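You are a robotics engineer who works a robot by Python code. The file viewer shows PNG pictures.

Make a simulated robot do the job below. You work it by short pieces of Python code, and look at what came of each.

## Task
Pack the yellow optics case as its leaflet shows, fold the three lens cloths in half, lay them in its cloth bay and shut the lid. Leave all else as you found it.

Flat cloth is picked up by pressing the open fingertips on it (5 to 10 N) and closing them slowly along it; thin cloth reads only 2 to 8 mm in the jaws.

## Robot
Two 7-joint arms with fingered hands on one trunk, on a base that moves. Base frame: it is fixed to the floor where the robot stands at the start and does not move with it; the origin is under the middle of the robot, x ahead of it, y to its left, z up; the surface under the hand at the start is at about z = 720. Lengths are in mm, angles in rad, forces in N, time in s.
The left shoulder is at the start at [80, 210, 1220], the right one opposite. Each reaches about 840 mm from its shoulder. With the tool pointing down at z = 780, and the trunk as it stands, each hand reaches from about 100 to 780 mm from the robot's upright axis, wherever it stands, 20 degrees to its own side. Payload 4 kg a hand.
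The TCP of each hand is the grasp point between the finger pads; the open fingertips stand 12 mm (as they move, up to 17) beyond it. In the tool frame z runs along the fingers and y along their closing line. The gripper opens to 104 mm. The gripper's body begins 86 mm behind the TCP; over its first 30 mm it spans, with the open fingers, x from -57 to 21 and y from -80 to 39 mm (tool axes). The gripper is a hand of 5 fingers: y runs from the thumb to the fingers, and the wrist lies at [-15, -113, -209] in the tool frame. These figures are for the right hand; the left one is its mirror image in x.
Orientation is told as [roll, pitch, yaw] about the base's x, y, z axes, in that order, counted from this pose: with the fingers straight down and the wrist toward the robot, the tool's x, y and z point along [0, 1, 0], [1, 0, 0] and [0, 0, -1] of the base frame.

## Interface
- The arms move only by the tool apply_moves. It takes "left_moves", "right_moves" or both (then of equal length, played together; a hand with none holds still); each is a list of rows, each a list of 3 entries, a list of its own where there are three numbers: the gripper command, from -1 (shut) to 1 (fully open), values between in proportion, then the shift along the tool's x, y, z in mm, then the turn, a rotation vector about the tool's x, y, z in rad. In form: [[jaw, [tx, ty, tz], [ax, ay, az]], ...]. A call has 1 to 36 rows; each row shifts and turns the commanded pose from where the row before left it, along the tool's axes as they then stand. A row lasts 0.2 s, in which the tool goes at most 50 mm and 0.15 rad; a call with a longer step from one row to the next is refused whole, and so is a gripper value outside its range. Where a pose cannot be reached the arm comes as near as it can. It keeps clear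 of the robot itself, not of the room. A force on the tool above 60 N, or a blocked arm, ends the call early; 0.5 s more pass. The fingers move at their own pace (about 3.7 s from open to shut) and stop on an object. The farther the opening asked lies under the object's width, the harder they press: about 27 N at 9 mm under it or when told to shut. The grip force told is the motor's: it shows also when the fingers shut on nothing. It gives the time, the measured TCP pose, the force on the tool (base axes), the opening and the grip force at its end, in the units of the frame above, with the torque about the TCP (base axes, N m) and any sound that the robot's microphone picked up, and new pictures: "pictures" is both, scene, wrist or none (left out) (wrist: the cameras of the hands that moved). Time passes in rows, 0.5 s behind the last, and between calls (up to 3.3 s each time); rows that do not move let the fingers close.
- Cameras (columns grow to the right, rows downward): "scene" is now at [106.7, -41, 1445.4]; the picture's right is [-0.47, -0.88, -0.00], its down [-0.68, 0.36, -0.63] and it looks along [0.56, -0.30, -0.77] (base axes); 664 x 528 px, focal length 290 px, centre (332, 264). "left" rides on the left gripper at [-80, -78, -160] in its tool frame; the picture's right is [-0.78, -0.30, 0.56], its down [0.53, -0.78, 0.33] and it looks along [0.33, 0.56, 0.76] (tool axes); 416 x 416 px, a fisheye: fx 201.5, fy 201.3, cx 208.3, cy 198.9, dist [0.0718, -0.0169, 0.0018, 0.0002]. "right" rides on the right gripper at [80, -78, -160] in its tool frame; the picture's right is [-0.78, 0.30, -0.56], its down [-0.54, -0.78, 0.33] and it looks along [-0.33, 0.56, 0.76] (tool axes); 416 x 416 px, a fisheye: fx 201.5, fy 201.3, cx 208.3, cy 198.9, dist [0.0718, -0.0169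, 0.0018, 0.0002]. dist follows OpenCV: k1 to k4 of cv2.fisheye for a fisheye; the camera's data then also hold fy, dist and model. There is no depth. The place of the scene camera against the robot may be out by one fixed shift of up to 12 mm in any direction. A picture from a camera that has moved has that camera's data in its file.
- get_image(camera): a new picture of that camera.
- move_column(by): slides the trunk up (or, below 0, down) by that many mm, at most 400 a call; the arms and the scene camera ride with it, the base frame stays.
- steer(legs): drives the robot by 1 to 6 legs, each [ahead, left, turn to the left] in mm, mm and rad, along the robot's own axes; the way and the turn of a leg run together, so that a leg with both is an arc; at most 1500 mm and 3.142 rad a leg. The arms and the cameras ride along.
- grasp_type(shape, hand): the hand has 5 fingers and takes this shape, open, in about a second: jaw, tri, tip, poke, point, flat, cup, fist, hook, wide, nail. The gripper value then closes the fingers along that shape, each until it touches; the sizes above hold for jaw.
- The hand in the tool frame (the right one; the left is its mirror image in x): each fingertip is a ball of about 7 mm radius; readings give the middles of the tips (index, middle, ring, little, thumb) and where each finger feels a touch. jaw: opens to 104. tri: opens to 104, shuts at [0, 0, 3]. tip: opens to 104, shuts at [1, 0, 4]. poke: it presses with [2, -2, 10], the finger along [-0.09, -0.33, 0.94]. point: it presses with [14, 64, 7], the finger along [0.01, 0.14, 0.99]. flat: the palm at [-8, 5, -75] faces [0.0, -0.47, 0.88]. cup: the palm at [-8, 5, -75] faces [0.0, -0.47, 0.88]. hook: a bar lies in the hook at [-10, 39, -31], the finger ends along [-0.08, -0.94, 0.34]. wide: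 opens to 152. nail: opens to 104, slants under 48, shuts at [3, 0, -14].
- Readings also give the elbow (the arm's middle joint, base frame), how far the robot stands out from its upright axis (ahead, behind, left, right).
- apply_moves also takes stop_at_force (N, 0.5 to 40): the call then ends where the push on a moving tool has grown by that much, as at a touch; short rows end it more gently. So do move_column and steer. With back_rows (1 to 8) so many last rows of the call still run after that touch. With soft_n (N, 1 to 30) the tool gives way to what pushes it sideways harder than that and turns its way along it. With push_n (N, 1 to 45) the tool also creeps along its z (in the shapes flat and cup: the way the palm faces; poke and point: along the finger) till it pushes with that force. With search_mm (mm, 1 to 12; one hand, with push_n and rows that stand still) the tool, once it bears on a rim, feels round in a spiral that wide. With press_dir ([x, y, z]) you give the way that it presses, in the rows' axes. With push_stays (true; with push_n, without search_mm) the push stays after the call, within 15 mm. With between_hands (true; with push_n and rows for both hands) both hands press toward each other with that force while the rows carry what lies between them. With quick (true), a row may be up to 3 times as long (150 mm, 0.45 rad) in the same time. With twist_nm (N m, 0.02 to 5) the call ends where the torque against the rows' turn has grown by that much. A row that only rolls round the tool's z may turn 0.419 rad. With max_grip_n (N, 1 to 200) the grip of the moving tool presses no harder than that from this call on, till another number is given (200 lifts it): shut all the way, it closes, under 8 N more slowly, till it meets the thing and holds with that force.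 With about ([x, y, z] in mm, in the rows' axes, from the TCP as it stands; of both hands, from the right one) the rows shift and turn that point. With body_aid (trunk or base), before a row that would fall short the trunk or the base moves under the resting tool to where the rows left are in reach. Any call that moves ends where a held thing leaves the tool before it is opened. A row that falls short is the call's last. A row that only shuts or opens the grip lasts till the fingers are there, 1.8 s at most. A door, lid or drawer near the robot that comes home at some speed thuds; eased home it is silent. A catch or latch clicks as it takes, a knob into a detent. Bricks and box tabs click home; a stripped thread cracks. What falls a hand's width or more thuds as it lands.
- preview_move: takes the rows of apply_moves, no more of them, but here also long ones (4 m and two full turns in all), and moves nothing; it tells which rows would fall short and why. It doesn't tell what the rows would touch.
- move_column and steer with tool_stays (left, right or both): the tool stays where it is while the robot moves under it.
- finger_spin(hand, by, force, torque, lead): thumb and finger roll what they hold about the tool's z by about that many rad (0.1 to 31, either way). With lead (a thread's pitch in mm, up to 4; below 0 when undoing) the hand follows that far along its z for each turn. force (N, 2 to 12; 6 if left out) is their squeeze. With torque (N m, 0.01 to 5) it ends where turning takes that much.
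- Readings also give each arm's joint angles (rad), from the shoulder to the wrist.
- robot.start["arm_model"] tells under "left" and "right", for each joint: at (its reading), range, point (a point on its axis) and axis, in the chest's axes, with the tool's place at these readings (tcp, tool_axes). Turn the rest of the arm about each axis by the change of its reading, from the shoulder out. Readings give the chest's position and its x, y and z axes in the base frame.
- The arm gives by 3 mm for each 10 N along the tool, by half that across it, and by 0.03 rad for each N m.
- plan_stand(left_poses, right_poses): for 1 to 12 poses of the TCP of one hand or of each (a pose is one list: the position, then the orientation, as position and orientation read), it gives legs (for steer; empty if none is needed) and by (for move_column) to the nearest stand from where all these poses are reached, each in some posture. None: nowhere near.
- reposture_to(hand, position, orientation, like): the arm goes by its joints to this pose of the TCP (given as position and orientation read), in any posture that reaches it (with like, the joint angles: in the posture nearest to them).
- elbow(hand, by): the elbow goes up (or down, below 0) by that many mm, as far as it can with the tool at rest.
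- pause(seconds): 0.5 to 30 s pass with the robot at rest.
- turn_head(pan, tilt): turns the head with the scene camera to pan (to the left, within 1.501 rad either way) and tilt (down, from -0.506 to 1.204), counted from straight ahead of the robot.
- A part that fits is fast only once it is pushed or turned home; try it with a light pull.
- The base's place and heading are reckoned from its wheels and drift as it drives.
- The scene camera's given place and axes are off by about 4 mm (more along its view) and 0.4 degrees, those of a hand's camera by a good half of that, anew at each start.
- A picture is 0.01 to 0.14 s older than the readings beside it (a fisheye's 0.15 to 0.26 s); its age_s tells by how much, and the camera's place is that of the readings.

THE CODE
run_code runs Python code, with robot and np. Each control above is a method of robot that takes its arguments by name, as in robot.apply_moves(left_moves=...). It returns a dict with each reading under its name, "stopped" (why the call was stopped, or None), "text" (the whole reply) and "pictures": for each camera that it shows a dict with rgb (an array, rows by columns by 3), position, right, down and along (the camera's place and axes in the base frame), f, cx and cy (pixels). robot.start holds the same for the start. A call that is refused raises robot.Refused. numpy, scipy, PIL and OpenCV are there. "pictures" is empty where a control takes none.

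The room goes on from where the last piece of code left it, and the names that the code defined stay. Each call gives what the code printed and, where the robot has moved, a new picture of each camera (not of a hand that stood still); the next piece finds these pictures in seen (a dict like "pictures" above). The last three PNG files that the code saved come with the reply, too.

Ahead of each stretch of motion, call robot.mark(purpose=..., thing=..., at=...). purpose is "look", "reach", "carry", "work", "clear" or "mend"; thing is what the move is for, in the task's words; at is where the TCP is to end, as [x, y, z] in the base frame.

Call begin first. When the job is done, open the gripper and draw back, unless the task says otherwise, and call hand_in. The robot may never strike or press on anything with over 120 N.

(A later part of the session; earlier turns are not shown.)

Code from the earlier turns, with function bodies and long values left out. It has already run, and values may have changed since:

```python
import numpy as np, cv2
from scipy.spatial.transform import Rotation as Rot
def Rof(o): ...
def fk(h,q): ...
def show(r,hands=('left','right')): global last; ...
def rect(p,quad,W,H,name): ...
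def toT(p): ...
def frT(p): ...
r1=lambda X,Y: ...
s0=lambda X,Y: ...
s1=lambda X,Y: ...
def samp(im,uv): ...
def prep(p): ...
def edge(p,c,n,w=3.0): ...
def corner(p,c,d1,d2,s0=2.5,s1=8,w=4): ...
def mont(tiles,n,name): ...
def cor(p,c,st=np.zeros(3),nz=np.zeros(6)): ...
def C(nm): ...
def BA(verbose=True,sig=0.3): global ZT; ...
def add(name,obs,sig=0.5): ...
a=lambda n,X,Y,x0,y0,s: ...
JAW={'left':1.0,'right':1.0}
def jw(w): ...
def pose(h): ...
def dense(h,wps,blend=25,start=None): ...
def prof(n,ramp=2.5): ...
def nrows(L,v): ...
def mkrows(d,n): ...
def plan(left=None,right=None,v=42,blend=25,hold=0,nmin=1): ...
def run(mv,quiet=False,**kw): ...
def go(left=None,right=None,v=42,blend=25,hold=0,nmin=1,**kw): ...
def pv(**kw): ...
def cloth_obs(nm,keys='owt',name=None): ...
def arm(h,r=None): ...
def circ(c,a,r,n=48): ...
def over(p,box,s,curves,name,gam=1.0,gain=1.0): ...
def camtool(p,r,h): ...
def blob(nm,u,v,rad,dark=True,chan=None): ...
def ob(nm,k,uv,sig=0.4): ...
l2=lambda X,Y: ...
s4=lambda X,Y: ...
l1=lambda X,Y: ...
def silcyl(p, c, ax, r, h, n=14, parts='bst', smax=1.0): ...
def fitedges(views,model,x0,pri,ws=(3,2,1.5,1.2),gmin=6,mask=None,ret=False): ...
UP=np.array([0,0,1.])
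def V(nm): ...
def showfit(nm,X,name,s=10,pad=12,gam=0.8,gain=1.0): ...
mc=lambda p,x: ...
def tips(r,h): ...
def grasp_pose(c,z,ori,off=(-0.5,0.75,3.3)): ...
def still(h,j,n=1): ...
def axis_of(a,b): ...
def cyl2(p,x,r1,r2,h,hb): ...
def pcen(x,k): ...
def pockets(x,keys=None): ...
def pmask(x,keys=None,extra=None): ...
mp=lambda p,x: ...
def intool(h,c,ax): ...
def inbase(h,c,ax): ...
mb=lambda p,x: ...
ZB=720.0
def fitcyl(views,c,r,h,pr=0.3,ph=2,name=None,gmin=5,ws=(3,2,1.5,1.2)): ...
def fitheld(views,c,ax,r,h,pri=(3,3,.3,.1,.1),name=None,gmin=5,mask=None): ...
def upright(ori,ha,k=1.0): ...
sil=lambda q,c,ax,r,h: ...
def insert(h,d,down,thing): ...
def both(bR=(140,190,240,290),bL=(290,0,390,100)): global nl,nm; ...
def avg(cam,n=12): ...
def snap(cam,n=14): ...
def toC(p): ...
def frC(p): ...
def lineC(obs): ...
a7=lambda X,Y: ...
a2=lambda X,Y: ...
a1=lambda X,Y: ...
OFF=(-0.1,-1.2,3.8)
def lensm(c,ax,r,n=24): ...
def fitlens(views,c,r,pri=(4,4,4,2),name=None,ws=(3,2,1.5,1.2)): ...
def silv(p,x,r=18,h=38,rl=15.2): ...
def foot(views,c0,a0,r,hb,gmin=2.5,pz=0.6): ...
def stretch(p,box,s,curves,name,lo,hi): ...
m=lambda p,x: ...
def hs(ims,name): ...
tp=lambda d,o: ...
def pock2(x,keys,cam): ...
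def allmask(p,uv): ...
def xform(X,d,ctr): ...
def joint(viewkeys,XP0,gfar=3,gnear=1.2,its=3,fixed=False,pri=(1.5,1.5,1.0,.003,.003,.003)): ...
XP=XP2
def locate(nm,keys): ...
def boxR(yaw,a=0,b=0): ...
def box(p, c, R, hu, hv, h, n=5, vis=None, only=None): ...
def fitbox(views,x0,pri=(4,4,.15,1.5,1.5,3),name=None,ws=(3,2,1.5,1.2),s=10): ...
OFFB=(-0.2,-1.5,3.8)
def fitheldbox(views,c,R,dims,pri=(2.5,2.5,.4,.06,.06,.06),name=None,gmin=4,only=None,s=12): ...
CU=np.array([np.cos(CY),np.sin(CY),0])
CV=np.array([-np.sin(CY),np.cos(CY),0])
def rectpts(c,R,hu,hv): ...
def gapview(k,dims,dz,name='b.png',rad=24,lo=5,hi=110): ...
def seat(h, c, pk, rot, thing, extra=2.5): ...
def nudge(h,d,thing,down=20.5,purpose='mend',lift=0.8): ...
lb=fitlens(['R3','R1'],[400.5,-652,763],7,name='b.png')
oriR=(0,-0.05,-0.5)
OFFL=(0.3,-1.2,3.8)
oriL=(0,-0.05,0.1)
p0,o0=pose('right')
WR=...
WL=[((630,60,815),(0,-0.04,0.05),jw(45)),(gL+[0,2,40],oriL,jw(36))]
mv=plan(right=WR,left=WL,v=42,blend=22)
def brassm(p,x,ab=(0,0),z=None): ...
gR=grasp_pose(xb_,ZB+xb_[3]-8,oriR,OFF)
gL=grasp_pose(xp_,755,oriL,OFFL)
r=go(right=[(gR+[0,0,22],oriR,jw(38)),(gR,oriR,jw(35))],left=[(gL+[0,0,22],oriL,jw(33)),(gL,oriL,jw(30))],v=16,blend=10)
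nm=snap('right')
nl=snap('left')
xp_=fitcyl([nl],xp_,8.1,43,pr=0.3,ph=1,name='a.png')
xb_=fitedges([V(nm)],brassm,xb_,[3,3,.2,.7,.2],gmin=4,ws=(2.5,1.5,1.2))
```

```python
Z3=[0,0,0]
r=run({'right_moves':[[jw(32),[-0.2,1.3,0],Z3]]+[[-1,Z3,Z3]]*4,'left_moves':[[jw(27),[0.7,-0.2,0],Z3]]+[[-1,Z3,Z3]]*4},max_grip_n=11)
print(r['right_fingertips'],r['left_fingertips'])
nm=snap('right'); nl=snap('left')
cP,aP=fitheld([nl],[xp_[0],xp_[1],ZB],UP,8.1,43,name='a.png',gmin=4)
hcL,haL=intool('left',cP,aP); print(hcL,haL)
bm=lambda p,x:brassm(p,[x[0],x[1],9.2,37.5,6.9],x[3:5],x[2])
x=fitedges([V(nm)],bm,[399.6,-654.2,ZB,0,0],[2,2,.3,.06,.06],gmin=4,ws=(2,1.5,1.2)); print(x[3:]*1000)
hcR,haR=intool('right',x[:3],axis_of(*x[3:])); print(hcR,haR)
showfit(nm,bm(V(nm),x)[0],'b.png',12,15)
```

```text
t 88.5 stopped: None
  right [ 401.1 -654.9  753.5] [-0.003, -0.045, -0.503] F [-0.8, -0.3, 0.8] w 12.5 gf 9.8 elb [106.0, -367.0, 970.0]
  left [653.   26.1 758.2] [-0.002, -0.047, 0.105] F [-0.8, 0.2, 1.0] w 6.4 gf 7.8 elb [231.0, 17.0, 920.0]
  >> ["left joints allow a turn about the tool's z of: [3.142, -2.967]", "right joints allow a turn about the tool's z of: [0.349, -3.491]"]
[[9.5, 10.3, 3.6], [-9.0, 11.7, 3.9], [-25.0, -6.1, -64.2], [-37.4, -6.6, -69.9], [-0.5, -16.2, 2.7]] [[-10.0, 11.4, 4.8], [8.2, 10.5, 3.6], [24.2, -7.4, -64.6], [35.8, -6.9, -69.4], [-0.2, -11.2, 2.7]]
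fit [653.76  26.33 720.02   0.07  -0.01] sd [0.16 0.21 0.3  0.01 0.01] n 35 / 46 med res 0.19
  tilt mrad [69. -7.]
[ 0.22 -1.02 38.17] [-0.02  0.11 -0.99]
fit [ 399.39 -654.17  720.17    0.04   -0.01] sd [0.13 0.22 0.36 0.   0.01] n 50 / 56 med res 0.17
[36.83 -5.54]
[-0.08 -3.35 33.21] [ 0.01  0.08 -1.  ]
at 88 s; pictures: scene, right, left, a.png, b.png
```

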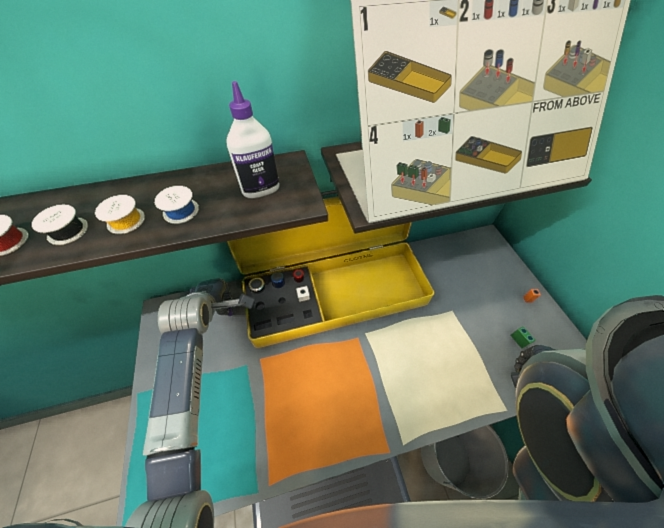

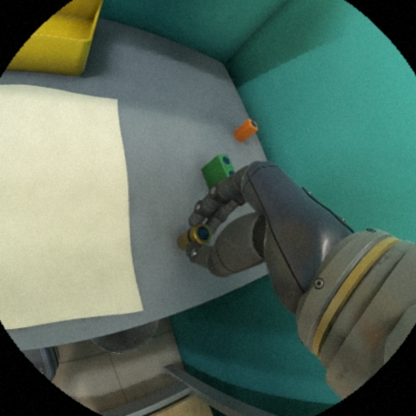

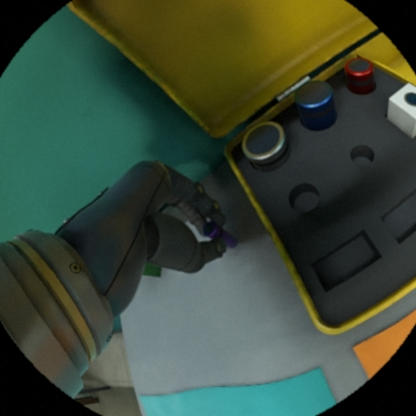

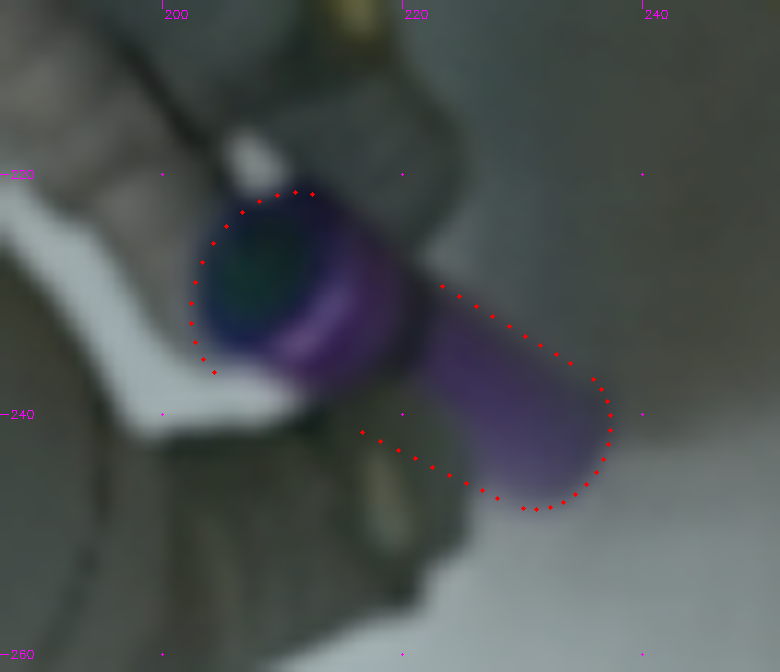

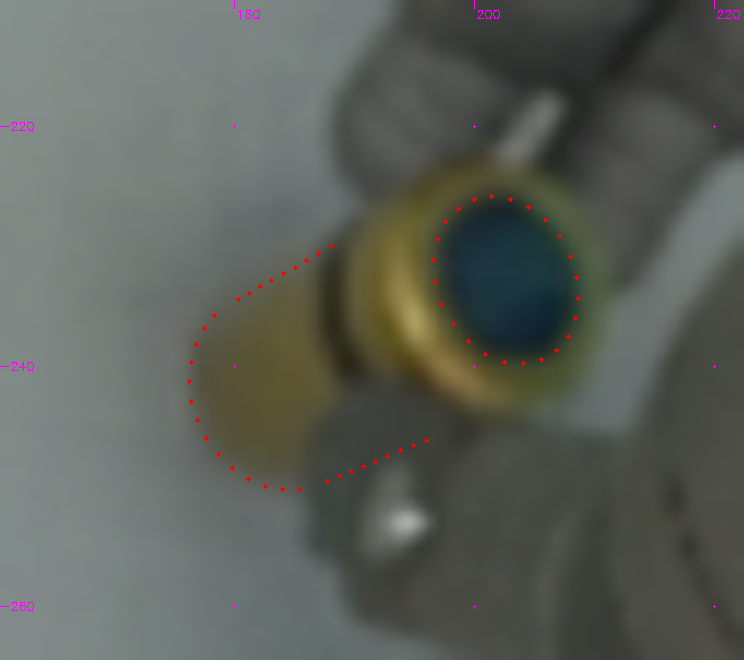

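```python
oriL2=upright((0,-0.05,0.05),haL,0.9); pk=pcen(XP,'purple')[0]
tL=pk+[0,0,4]-Rof(oriL2)@hcL; print(tL,oriL2.round(3).tolist())
pL,oL=pose('left'); pR,oR=pose('right')
WL=[(pL+[0,0,66],oL),(tL+[-4,35,15],oriL2),(tL+[0,0,11],oriL2),(tL,oriL2)]
WR=[(pR+[0,0,60],oR),((560,-400,830),(0,-0.06,0.45))]
mv=plan(right=WR,left=WL,v=42,blend=22); print(len(mv['right_moves']),robot.preview_move(**mv)['text'])
robot.mark(purpose="carry", thing="purple optics part", at=(tL-[0,0,21]).tolist())
r=run(mv)
nm=snap('right'); nl=snap('left')
free=['brass','greenL','greenM','orange']
qR,fR=locate(nm,free); qL,fL=locate(nl,['greenL','greenM','orange'])
c0,a0=inbase('left',hcL,haL); print('told',c0-pk); c0=fL(c0); print('predicted',c0-pk)
c,ax=fitheld([qL,qR],c0,a0,8.1,43,pri=(3,3,.7,.08,.08),gmin=3); print('fit',toC(c)-toC(pk))
hs([showfit(q,sil(q,c,ax,8.1,43),None,14,8,0.6,1.6) for q in (qR,qL)],'a.png')
gapview('purple',(7.0,),c[2]-pk[2],rad=18,lo=0,hi=80)
```

```text
[ 646.1  -118.73  810.39] [-0.015, -0.108, 0.051]
11 every row is in reach
left fingertips at the last pose, as now bent (base frame): [[659.0, -128.0, 807.0], [656.0, -110.0, 807.0], [630.0, -95.0, 874.0], [629.0, -83.0, 878.0], [634.0, -119.0, 806.0]]
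right fingertips at the last pose, as now bent (base frame): [[565.0, -387.0, 827.0], [574.0, -402.0, 827.0], [561.0, -426.0, 894.0], [566.0, -437.0, 900.0], [545.0, -406.0, 827.0]]
t 91.1 stopped: None
  left [ 645.4 -119.1  810.1] [-0.011, -0.11, 0.052] F [0.0, 1.6, 0.9] w 6.2 gf 7.7 elb [244.9, 11.0, 921.0]
  right [ 558.9 -399.6  831. ] [0.002, -0.063, 0.455] F [-0.9, -1.4, -0.2] w 12.9 gf 10.7 elb [170.0, -418.0, 938.0]
  >> ["left joints allow a turn about the tool's z of: [3.665, -2.793]", "right joints allow a turn about the tool's z of: [1.92, -0.873]"]
R31 [0.57 0.82 0.23] [ 4.8 -1.4 10.5] far n 39 0.11 near n 39 0.16
L22 [ 0.43  0.04 -0.47] [-1.5 -0.9 -1.8] far n 25 0.02 near n 25 0.02
told [-0.65 -0.21  3.71]
predicted [-1.39  0.2   4.22]
fit [ 646.85 -119.47  767.53    0.15    0.11] sd [0.21 0.24 0.32 0.01 0.01] n 78 / 92 med res 0.23
  tilt mrad [153. 106.]
fit [-2.43 -0.22 -0.81]
at 91 s; pictures: scene, right, left, a.png, b.png
```

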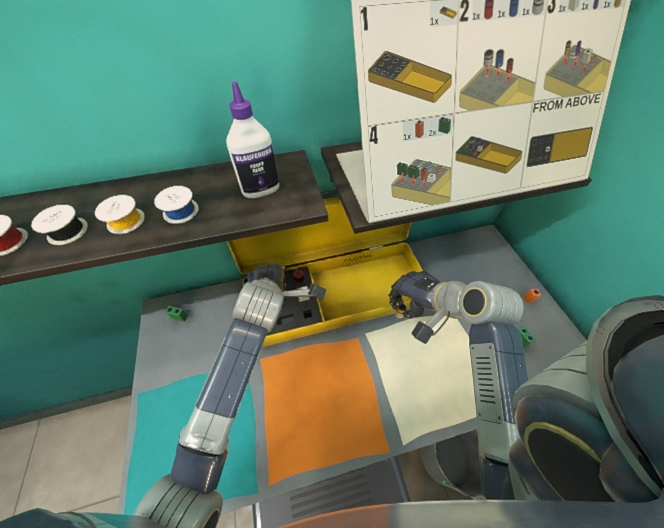

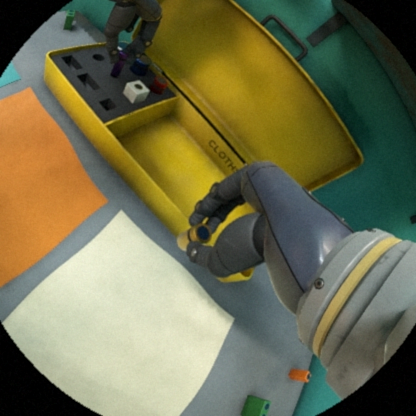

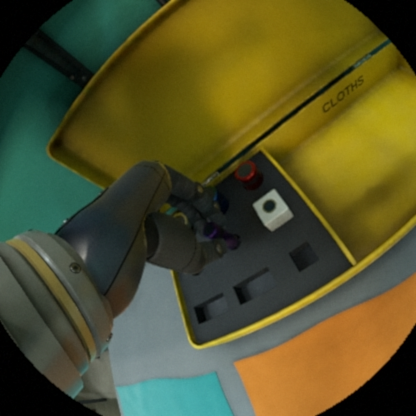

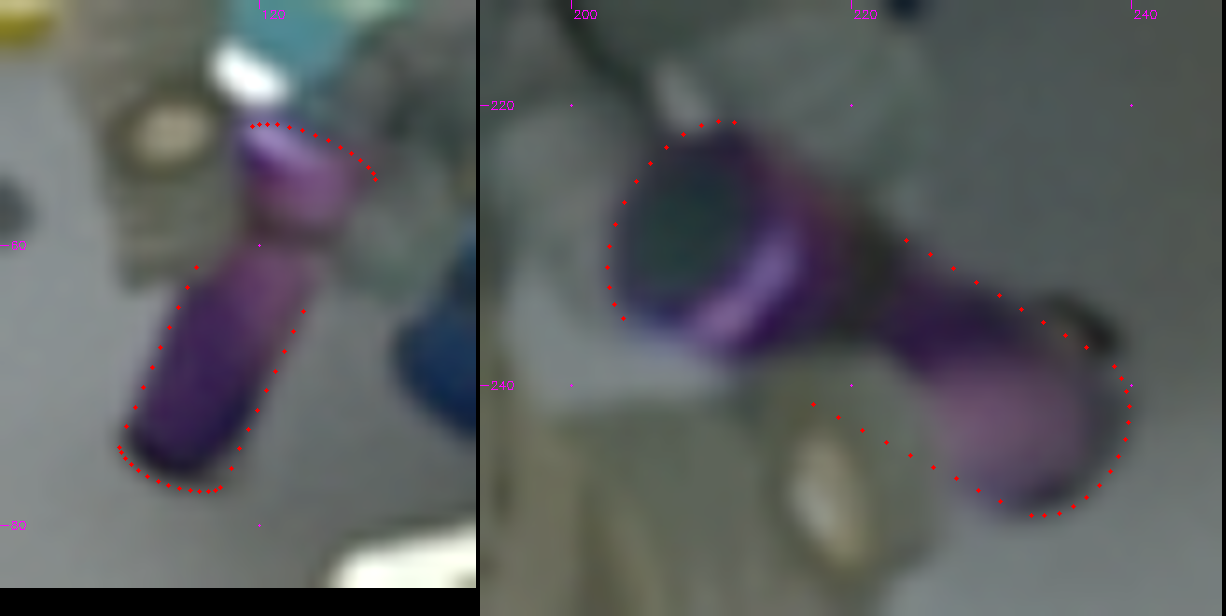

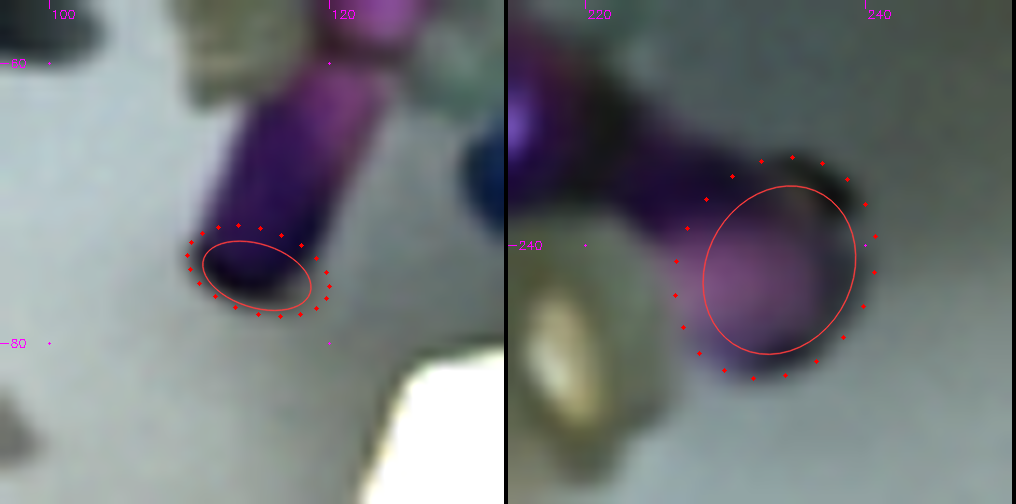

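```python
hs([showfit(q,sil(q,c0,a0,8.1,43),None,16,6,0.6,1.6) for q in (qR,qL)],'a.png')
def chroma(q,w):
    p=dict(q); g=q['_sp']@np.array(w,float); p['_sp']=np.stack([g]*3,-1); return p
w=[0.9,-2,1.1]
m_=lambda p,x:silcyl(p,np.array(x[:3]),axis_of(x[3],x[4]),x[5],22,parts='bs')
x=fitedges([chroma(qL,w),chroma(qR,w)],m_,[*c0,0,0,6.8],[3,3,.6,.08,.08,.4],gmin=3,ws=(2.5,1.5,1.2)); print(toC(x[:3])-toC(pk),x[3:5]*1000)
hs([showfit(q,m_(q,x)[0],None,16,8,0.6,1.6) for q in (qR,qL)],'b.png')
```

```text
fit [ 646.46 -118.12  773.15   -0.03   -0.21    6.38] sd [0.23 0.22 0.32 0.03 0.02 0.1 ] n 60 / 64 med res 0.12
[-2.64  1.17  4.82] [ -29.83 -214.78]
at 91 s; pictures: a.png, b.png
```

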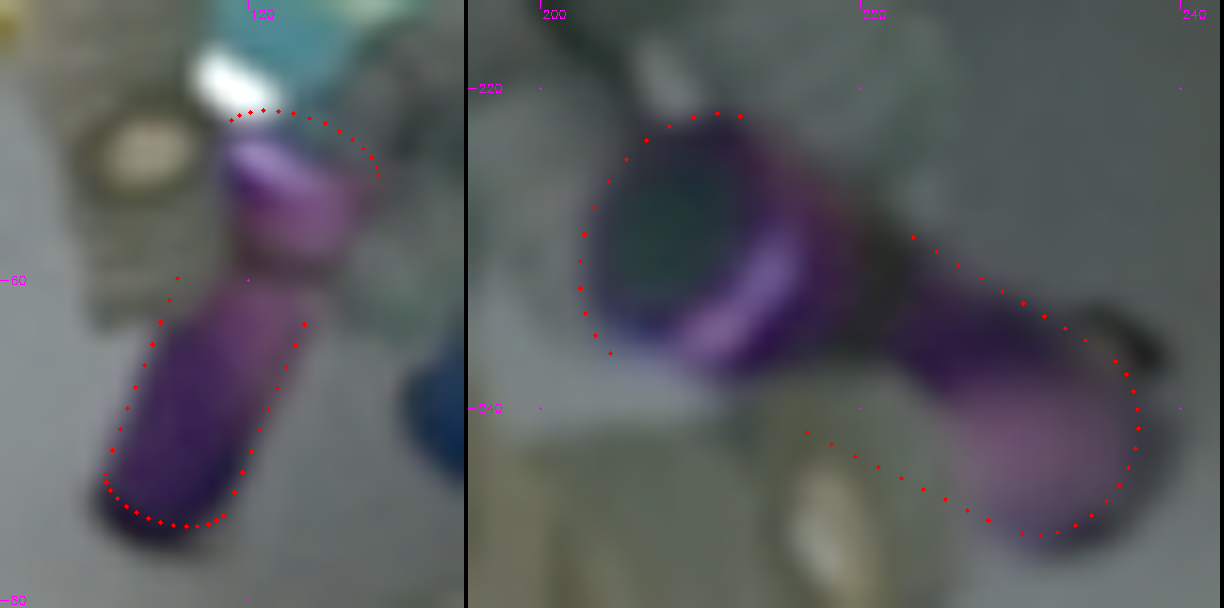

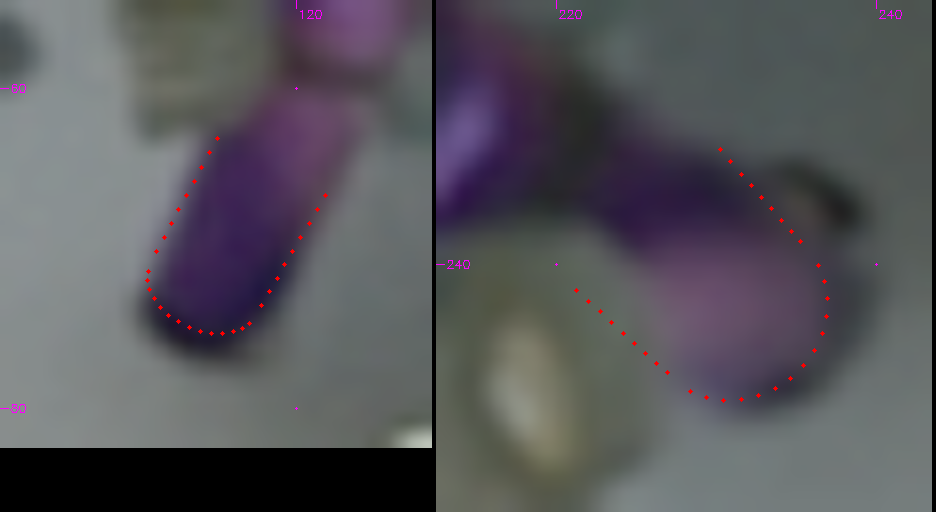

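```python
r=nudge('left',1.6*CU-0.8*CV,'purple optics part',down=24,purpose='carry',lift=-0.7)
both(bR=(70,20,170,120),bL=(180,190,280,290))
```

```text
t 94.0 stopped: stopped in row 10 (left hand): the force on the tool changed by as much as was asked; the commanded pose now lies on the row's line, as far along as the tool got
  left [ 647.3 -119.6  788.7] [-0.011, -0.11, 0.052] F [-0.5, 1.8, 2.6] w 7.4 gf 10.9 elb [242.0, 12.0, 920.0]
  >> ["left joints allow a turn about the tool's z of: [3.491, -2.618]", "stopped in row 10 (left hand): the force on the tool changed by as much as was asked; the commanded pose now lies on the row's line, as far along as the tool got"]
went [  1.9  -0.5 -21.4]
at 94 s; pictures: scene, left, a.png
```

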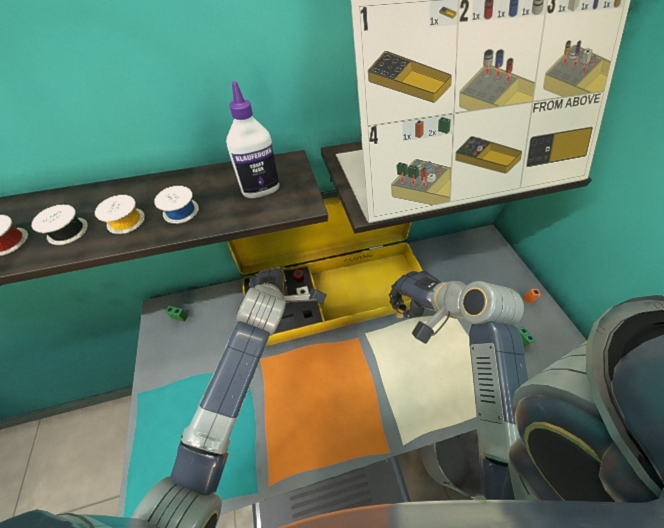

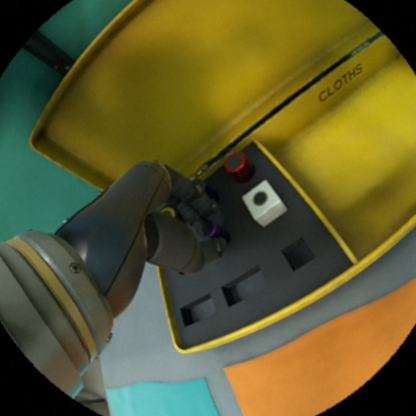

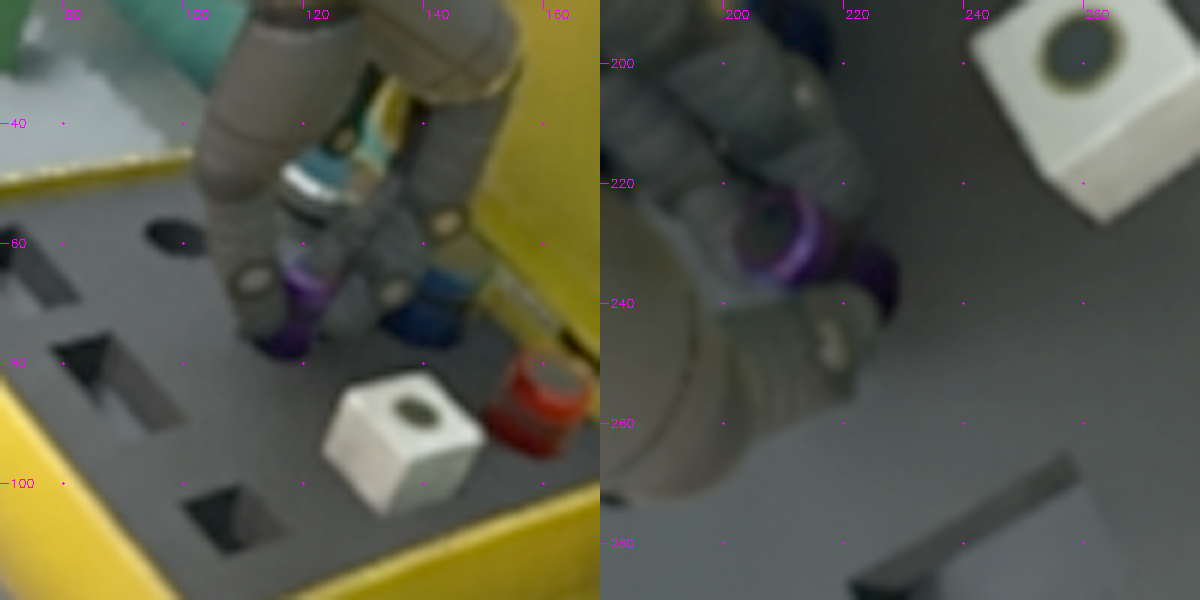

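```python
pL,oL=pose('left')
robot.mark(purpose="clear", thing="purple optics part", at=(pL+[0,0,30]).tolist())
r=run(still('left',jw(24),1))
def greenm(p,c,R,d=(19.5,9,41),sp=9.9,rl=6.2,vis=None,only=None):
    A,TA=box(p,c,R,*d,vis=vis,only=only); L=[lensm(c+R[:,2]*d[2]+s*sp*R[:,0],R[:,2],rl,14) for s in(-1,1)]
    return np.vstack([A]+[l[0] for l in L]),np.vstack([TA]+[l[1] for l in L])
def fitgreen(views,x0,pri=(4,4,.1,1,1,2,1,1),name=None,s=8):
    vs=[V(v) for v in views]; x=np.array(x0,float)
    ml=lambda p,x:tuple(np.vstack(z) for z in zip(*[lensm(np.array([x[0],x[1],ZB+x[5]])+sg*x[6]*boxR(x[2])[:,0],UP,x[7],14) for sg in(-1,1)]))
    x=fitedges(vs,ml,x,pri,gmin=8,ws=(2.5,1.5,1.2))
    vis={id(p):boxR(x[2]).T@(p['position']-[x[0],x[1],ZB+x[5]/2]) for p in vs}
    m=lambda p,x:greenm(p,np.array([x[0],x[1],ZB]),boxR(x[2]),x[3:6],x[6],x[7],vis[id(p)],only=lambda q,both:q[2]<0.99 or abs(q[0])>0.99)
    x=fitedges(vs,m,x,pri,gmin=4,ws=(2,1.5,1.2)); print('  yaw %.3f'%x[2])
    if name: hs([showfit(p,m(p,x)[0],None,s,6) for p in vs],name)
    return x
xg=fitgreen(['R8','R9','R4'],[484.5,-704,0.36,19.5,9,42,9.9,6.2],name='b.png')
xgl=fitgreen(['L2','R21','S4'],[661,158,1.24,*xg[3:]],pri=(4,4,.1,.3,.3,.5,.2,.3),name='a.png')
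```

```text
t 95.5 stopped: None
  left [ 647.5 -119.7  788.1] [-0.011, -0.108, 0.052] F [-0.1, 1.1, 1.8] w 22.5 gf 0.1 elb [242.0, 12.0, 920.0]
  >> ["left joints allow a turn about the tool's z of: [3.491, -2.618]"]
fit [ 484.83 -706.08    0.29   19.5     9.     40.49    9.93    5.55] sd [0.06 0.06 0.   1.   1.   0.11 0.05 0.04] n 73 / 84 med res 0.12
fit [ 484.99 -706.76    0.29   19.65    8.25   39.42    9.97    5.63] sd [0.05 0.07 0.   0.06 0.08 0.11 0.06 0.05] n 164 / 189 med res 0.30
  yaw 0.295
fit [661.9  159.43   1.2   19.65   8.25  38.2   10.07   5.21] sd [0.19 0.16 0.01 0.3  0.3  0.29 0.11 0.08] n 78 / 84 med res 0.18
fit [661.39 159.12   1.2   19.72   9.07  38.82  10.08   5.16] sd [0.14 0.1  0.01 0.11 0.11 0.21 0.11 0.08] n 154 / 179 med res 0.18
  yaw 1.196
at 96 s; pictures: scene, left, b.png, a.png
```

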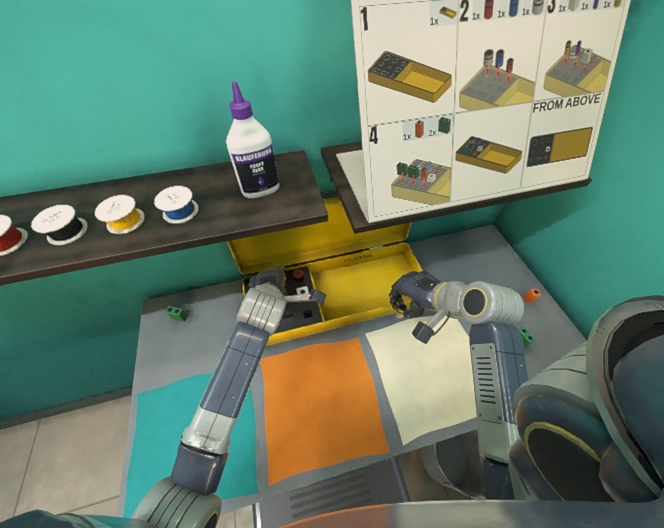

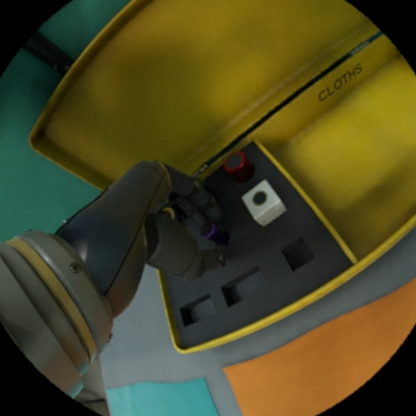

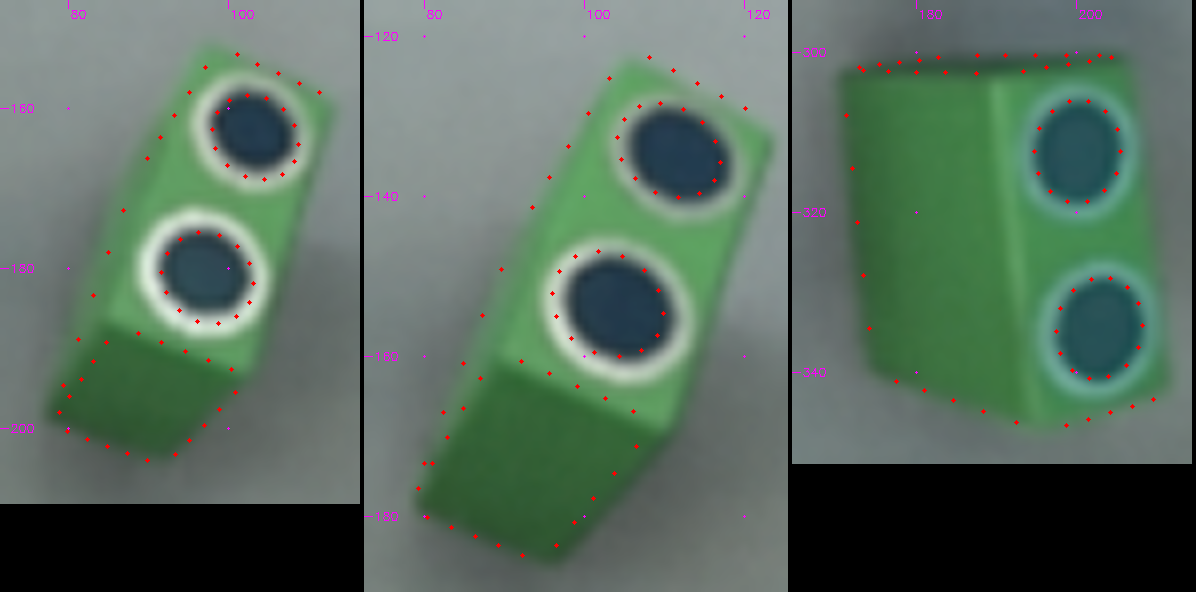

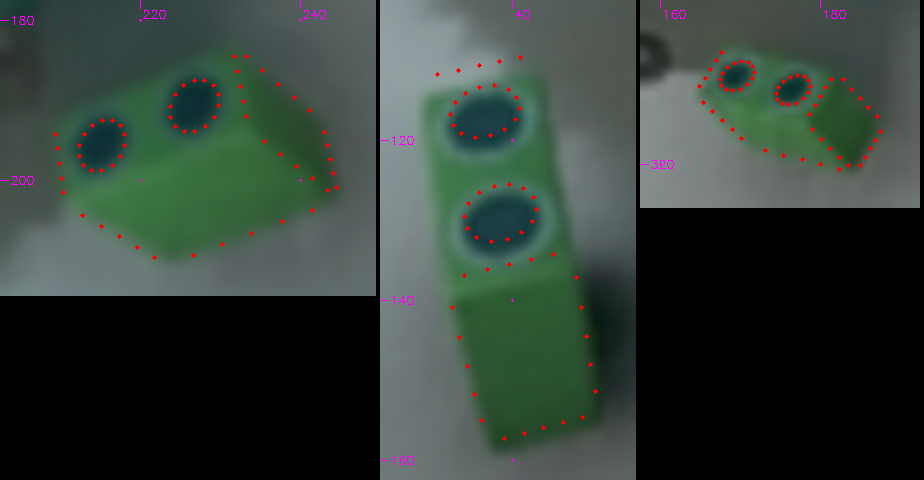

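```python
oriL=(0,-0.04,xgl[2]-np.pi/2); OFFLB=(0.2,-1.0,3.8); gL=grasp_pose(xgl,750.5,oriL,OFFLB)
oriR2=upright((0,-0.06,0.28),haR,0.9); pk=pcen(XP,'brass')[0]
tR=pk+[0,0,4.5]-Rof(oriR2)@hcR; print(tR,oriR2.round(3).tolist())
pL,oL=pose('left'); pR,oR=pose('right')
WL=[(pL+[0,0,34],oL,jw(24)),((650,60,820),(0,-0.06,-0.2),jw(34)),(gL+[0,-3,44],oriL,jw(38))]
WR=[(frC([-48,-170,828]),(0,-0.07,0.36)),(frC([-40,30,825]),oriR2),(tR+[0,0,13],oriR2),(tR,oriR2)]
mv=plan(right=WR,left=WL,v=38,blend=22); print(len(mv['right_moves']),robot.preview_move(**mv)['text'])
def track(h,rows):
    p,o=pose(h); R=Rof(o); out=[]
    for j,t,w in rows: p=p+R@np.array(t); R=R@Rot.from_rotvec(w).as_matrix(); out.append((p.copy(),R.copy()))
    return out
cam=lambda h,pR_:pR_[0]+pR_[1]@np.array([80 if h=='right' else -80,-78,-160])
print('camera gap',min(np.linalg.norm(cam('left',a_)-cam('right',b_)) for a_,b_ in zip(track('left',mv['left_moves']),track('right',mv['right_moves']))))
```

```text
[642.39 -63.22 806.2 ] [0.009, -0.078, 0.279]
13 every row is in reach
left fingertips at the last pose, as now bent (base frame): [[677.0, 141.0, 796.0], [683.0, 156.0, 796.0], [663.0, 182.0, 855.0], [666.0, 194.0, 862.0], [644.0, 163.0, 796.0]]
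right fingertips at the last pose, as now bent (base frame): [[651.0, -51.0, 802.0], [657.0, -68.0, 803.0], [641.0, -90.0, 870.0], [642.0, -102.0, 875.0], [627.0, -67.0, 801.0]]
camera gap 113.11857775300865
at 96 s; pictures: scene
```

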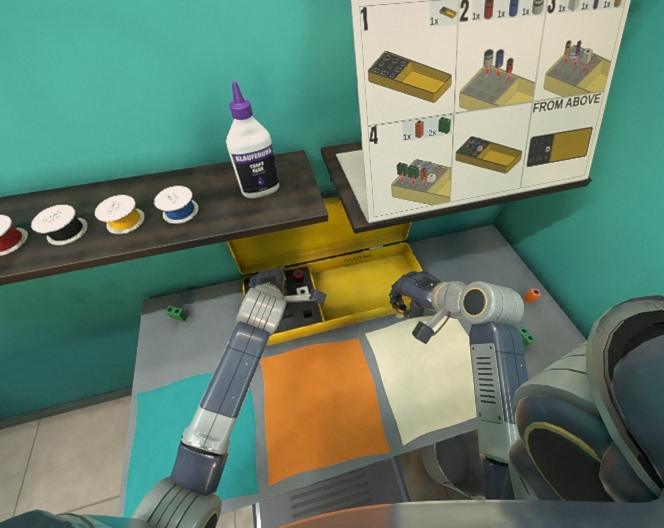

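```python
robot.mark(purpose="carry", thing="brass optics part", at=(tR-[0,0,22]).tolist())
r=run(mv)
nm=snap('right'); nl=snap('left')
qR,fR=locate(nm,['greenL','greenM','orange']); qL,fL=locate(nl,['greenL','greenM'])
c0,a0=inbase('right',hcR,haR); print('told',c0-pk); c0=fR(c0); print('predicted',toC(c0)-toC(pk))
w=[1,0.6,-1.6]
def bm2(p,x): return silcyl(p,np.array(x[:3]),axis_of(x[3],x[4]),x[5],20,parts='bs')
x=fitedges([chroma(qR,w),chroma(qL,w)],bm2,[*c0,0,0,9.2],[3,3,.7,.03,.03,.3],gmin=2,ws=(2.5,1.5,1.2)); print(toC(x[:3])-toC(pk),x[3:5]*1000)
hs([showfit(q,np.vstack([bm(q,[*c0,a0[0],a0[1]])[0],pockets(XP,['brass'])[0]]),None,14,6,0.6,1.6) for q in (qR,qL)],'a.png')
gapview('brass',(9.2,),c0[2]-pk[2],rad=18,lo=0,hi=90)
```

```text
t 99.2 stopped: None
  left [663.2 155.9 799. ] [0.005, -0.044, -0.373] F [-0.9, 0.1, -0.6] w 35.1 gf 0.0 elb [316.0, 40.0, 935.0]
  right [642.3 -62.6 806. ] [0.005, -0.075, 0.283] F [-1.4, -1.2, 0.3] w 13.3 gf 11.4 elb [328.0, -333.0, 931.0]
  >> ["left joints allow a turn about the tool's z of: [1.92, -3.491]", "right joints allow a turn about the tool's z of: [1.92, -2.618]"]
R33 [-1.15 -0.28  0.26] [ 1.1 -0.6  2.8] far n 30 -0.05 near n 28 0.01
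L24 [ 0.05 -0.34  0.34] [-1.2 -0.2 -0. ] far n 4 0.04 near n 3 0.24
told [-0.14  0.47  4.3 ]
predicted [0.78 0.13 4.03]
fit [643.81 -61.71 773.69   0.02  -0.     9.29] sd [0.16 0.17 0.22 0.02 0.02 0.07] n 61 / 64 med res 0.12
[2.39 1.2  5.36] [18.6  -4.68]
at 99 s; pictures: scene, right, left, a.png, b.png
```

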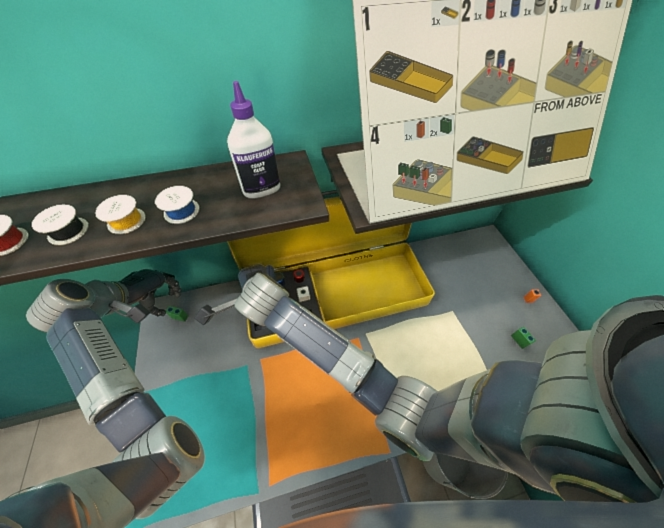

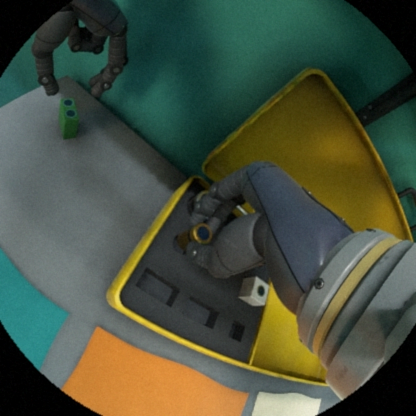

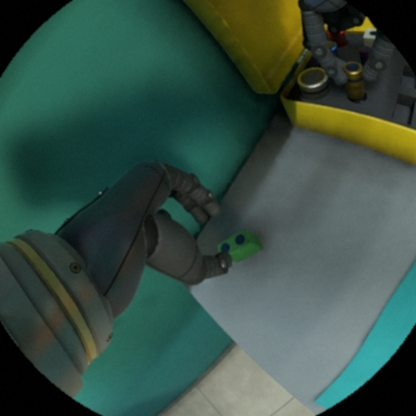

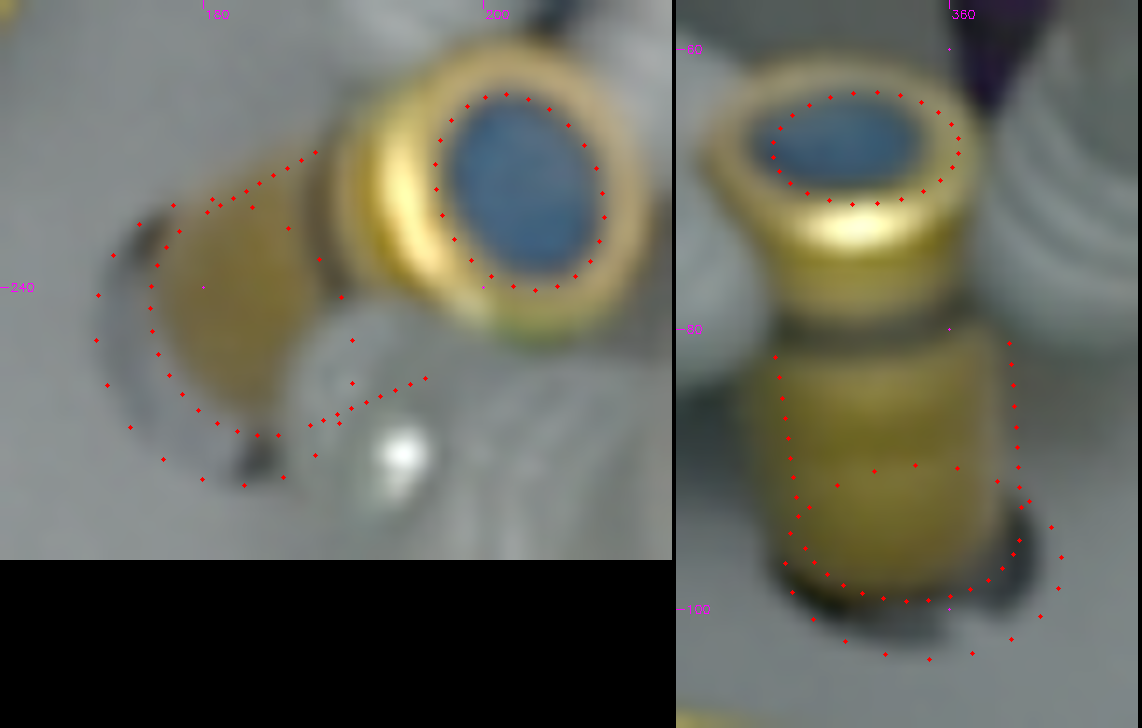

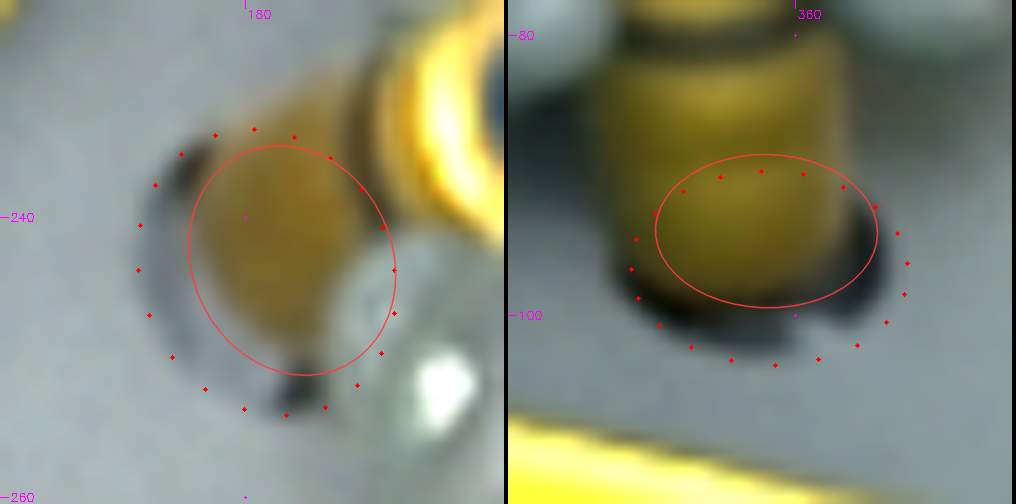

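```python
r=nudge('right',-2.3*CU+0.2*CV,'brass optics part',down=24.5,purpose='carry',lift=-0.7)
both(bL=(305,30,405,130))
xgl=fitgreen([nl],[*xgl[:3],19.7,9,38.8,10,5.5],pri=(4,4,.1,.3,.3,.5,.2,.3),name='b.png',s=12)
```

```text
t 102.0 stopped: stopped in row 10 (right hand): the force on the tool changed by as much as was asked; the commanded pose now lies on the row's line, as far along as the tool got
  right [640.4 -61.7 784.7] [0.005, -0.075, 0.283] F [-1.3, -0.5, 0.9] w 13.4 gf 11.1 elb [325.0, -337.0, 930.0]
  >> ["right joints allow a turn about the tool's z of: [1.745, -2.443]", "stopped in row 10 (right hand): the force on the tool changed by as much as was asked; the commanded pose now lies on the row's line, as far along as the tool got"]
went [ -1.9   0.9 -21.3]
fit [662.54 158.8    1.21  19.7    9.    38.84  10.05   5.69] sd [0.29 0.16 0.01 0.3  0.3  0.5  0.1  0.08] n 24 / 28 med res 0.05
fit [661.98 158.39   1.19  19.68   8.95  39.94   9.96   5.61] sd [0.22 0.13 0.01 0.14 0.15 0.44 0.1  0.07] n 58 / 63 med res 0.11
  yaw 1.193
at 102 s; pictures: scene, right, a.png, b.png
```

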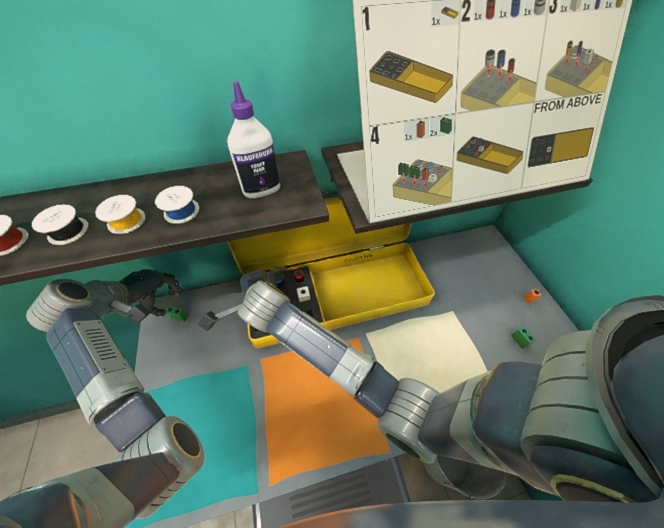

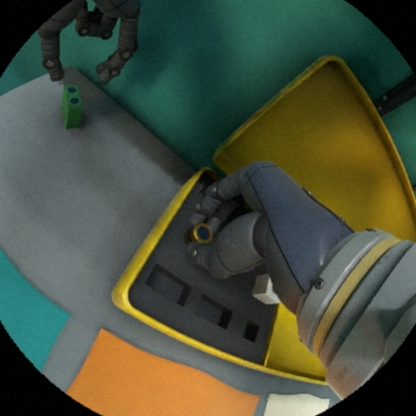

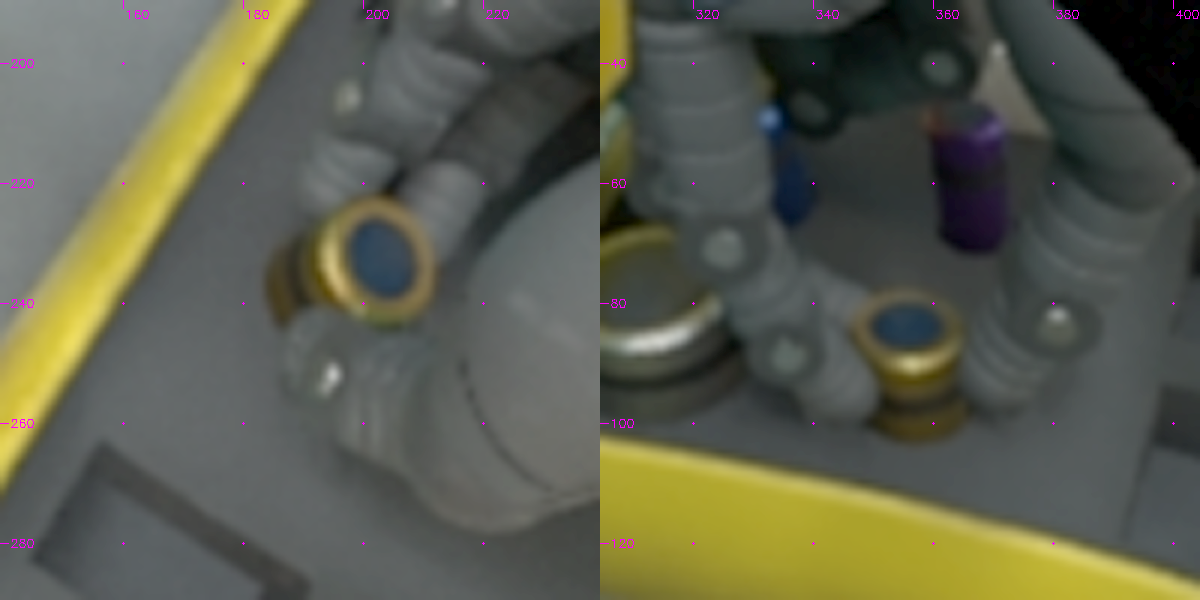

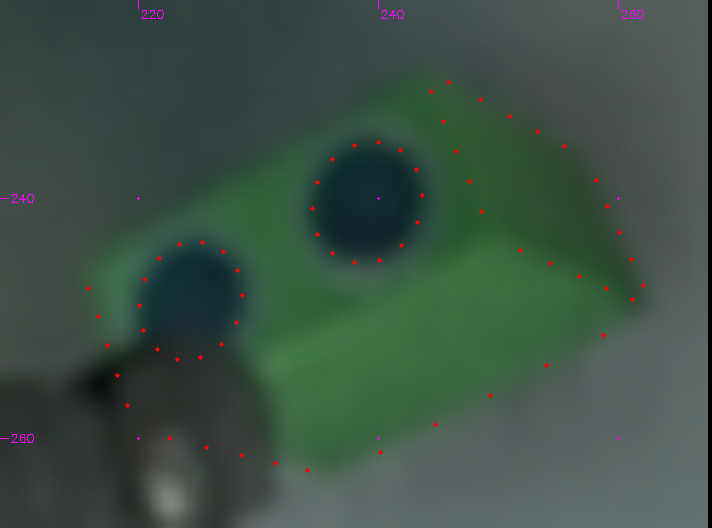

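```python
pR,oR=pose('right')
robot.mark(purpose="clear", thing="brass optics part", at=(pR+[0,0,34]).tolist())
r=run(still('right',jw(27),1))
oriR=(-0.03,-0.05,-0.135); gR=grasp_pose([592,-788.5],756,oriR,OFFB)
oriL=(0,-0.04,xgl[2]-np.pi/2); gL=grasp_pose(xgl,750.5,oriL,OFFLB)
pR,oR=pose('right')
WR=[(pR+[0,0,36],oR,jw(27)),((590,-150,828),(0,-0.06,0.22),jw(33)),((570,-660,826),(-0.02,-0.05,-0.08),jw(37)),(gR+[0,8,42],oriR,jw(37))]
WL=[(gL+[0,0,24],oriL,jw(36)),(gL,oriL,jw(33))]
mv=plan(right=WR,left=WL,v=45,blend=18); print(len(mv['right_moves']),robot.preview_move(**mv)['text'])
robot.mark(purpose="reach", thing="orange and green optics parts", at=gR.tolist())
r=run(mv)
nm=snap('right'); nl=snap('left')
xgl=fitgreen([nl],xgl,pri=(4,4,.1,.2,.2,.5,.2,.3),name='b.png',s=10); print('L in tool',intool('left',[xgl[0],xgl[1],750.5],UP)[0])
def orangem(p,c,R,d,rl=5.6,vis=None):
    A,TA=box(p,c,R,*d,vis=vis,only=lambda q,both:not(both and q[2]>0.99)); B,TB=lensm(c+R[:,2]*(d[2]+0.8),R[:,2],rl,14); return np.vstack([A,B]),np.vstack([TA,TB])
def fitorange(views,x0,pri,name):
    vs=[V(v) for v in views]; x=np.array(x0,float)
    vis={id(p):boxR(x[2]).T@(p['position']-[x[0],x[1],ZB+22]) for p in vs}
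    m=lambda p,x:orangem(p,np.array([x[0],x[1],ZB]),boxR(x[2]),(x[3],x[3],x[4]),x[5],vis[id(p)])
    x=fitedges(vs,m,x,pri,gmin=5,ws=(2,1.5,1.2)); print('  yaw %.3f'%x[2]); hs([showfit(p,m(p,x)[0],None,12,6) for p in vs],name); return x
xo=fitorange([nm,'R15'],[592,-788,-0.135,9,44,5.6],(4,4,.1,.5,2,.5),'a.png')
```

```text
t 103.5 stopped: None
  right [638.5 -61.8 784.9] [0.003, -0.078, 0.283] F [-5.9, -1.5, 2.0] w 26.2 gf 0.1 elb [324.0, -338.0, 929.0]
  >> ["right joints allow a turn about the tool's z of: [1.745, -2.443]"]
20 every row is in reach
left fingertips at the last pose, as now bent (base frame): [[683.0, 140.0, 751.0], [690.0, 156.0, 751.0], [663.0, 184.0, 809.0], [666.0, 196.0, 816.0], [638.0, 168.0, 750.0]]
right fingertips at the last pose, as now bent (base frame): [[614.0, -775.0, 795.0], [609.0, -793.0, 796.0], [579.0, -803.0, 855.0], [576.0, -814.0, 862.0], [570.0, -778.0, 794.0]]
t 108.7 stopped: None
  left [662.4 157.9 754.1] [0.007, -0.044, -0.373] F [0.4, 1.1, 0.9] w 32.5 gf 0.1 elb [309.0, 40.0, 933.0]
  right [ 592.6 -781.1  798.2] [-0.023, -0.047, -0.138] F [-0.8, -0.7, 0.2] w 36.5 gf 0.2 elb [437.0, -475.0, 983.0]
  >> ["left joints allow a turn about the tool's z of: [1.571, -3.142]", "right joints allow a turn about the tool's z of: [2.967, -1.222]"]
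fit [660.32 158.9    1.19  19.68   8.95  39.94   9.96   5.73] sd [0.36 0.17 0.01 0.2  0.2  0.49 0.09 0.06] n 28 / 28 med res 0.09
fit [659.83 158.58   1.19  19.05   8.9   40.68   9.89   5.71] sd [0.26 0.15 0.01 0.18 0.15 0.37 0.09 0.06] n 57 / 63 med res 0.13
  yaw 1.188
L in tool [-0.33 -2.8   3.48]
fit [ 592.58 -789.69   -0.12    8.89   41.31    6.03] sd [0.07 0.12 0.01 0.07 0.21 0.07] n 91 / 98 med res 0.22
  yaw -0.115
at 109 s; pictures: scene, right, left, b.png, a.png
```

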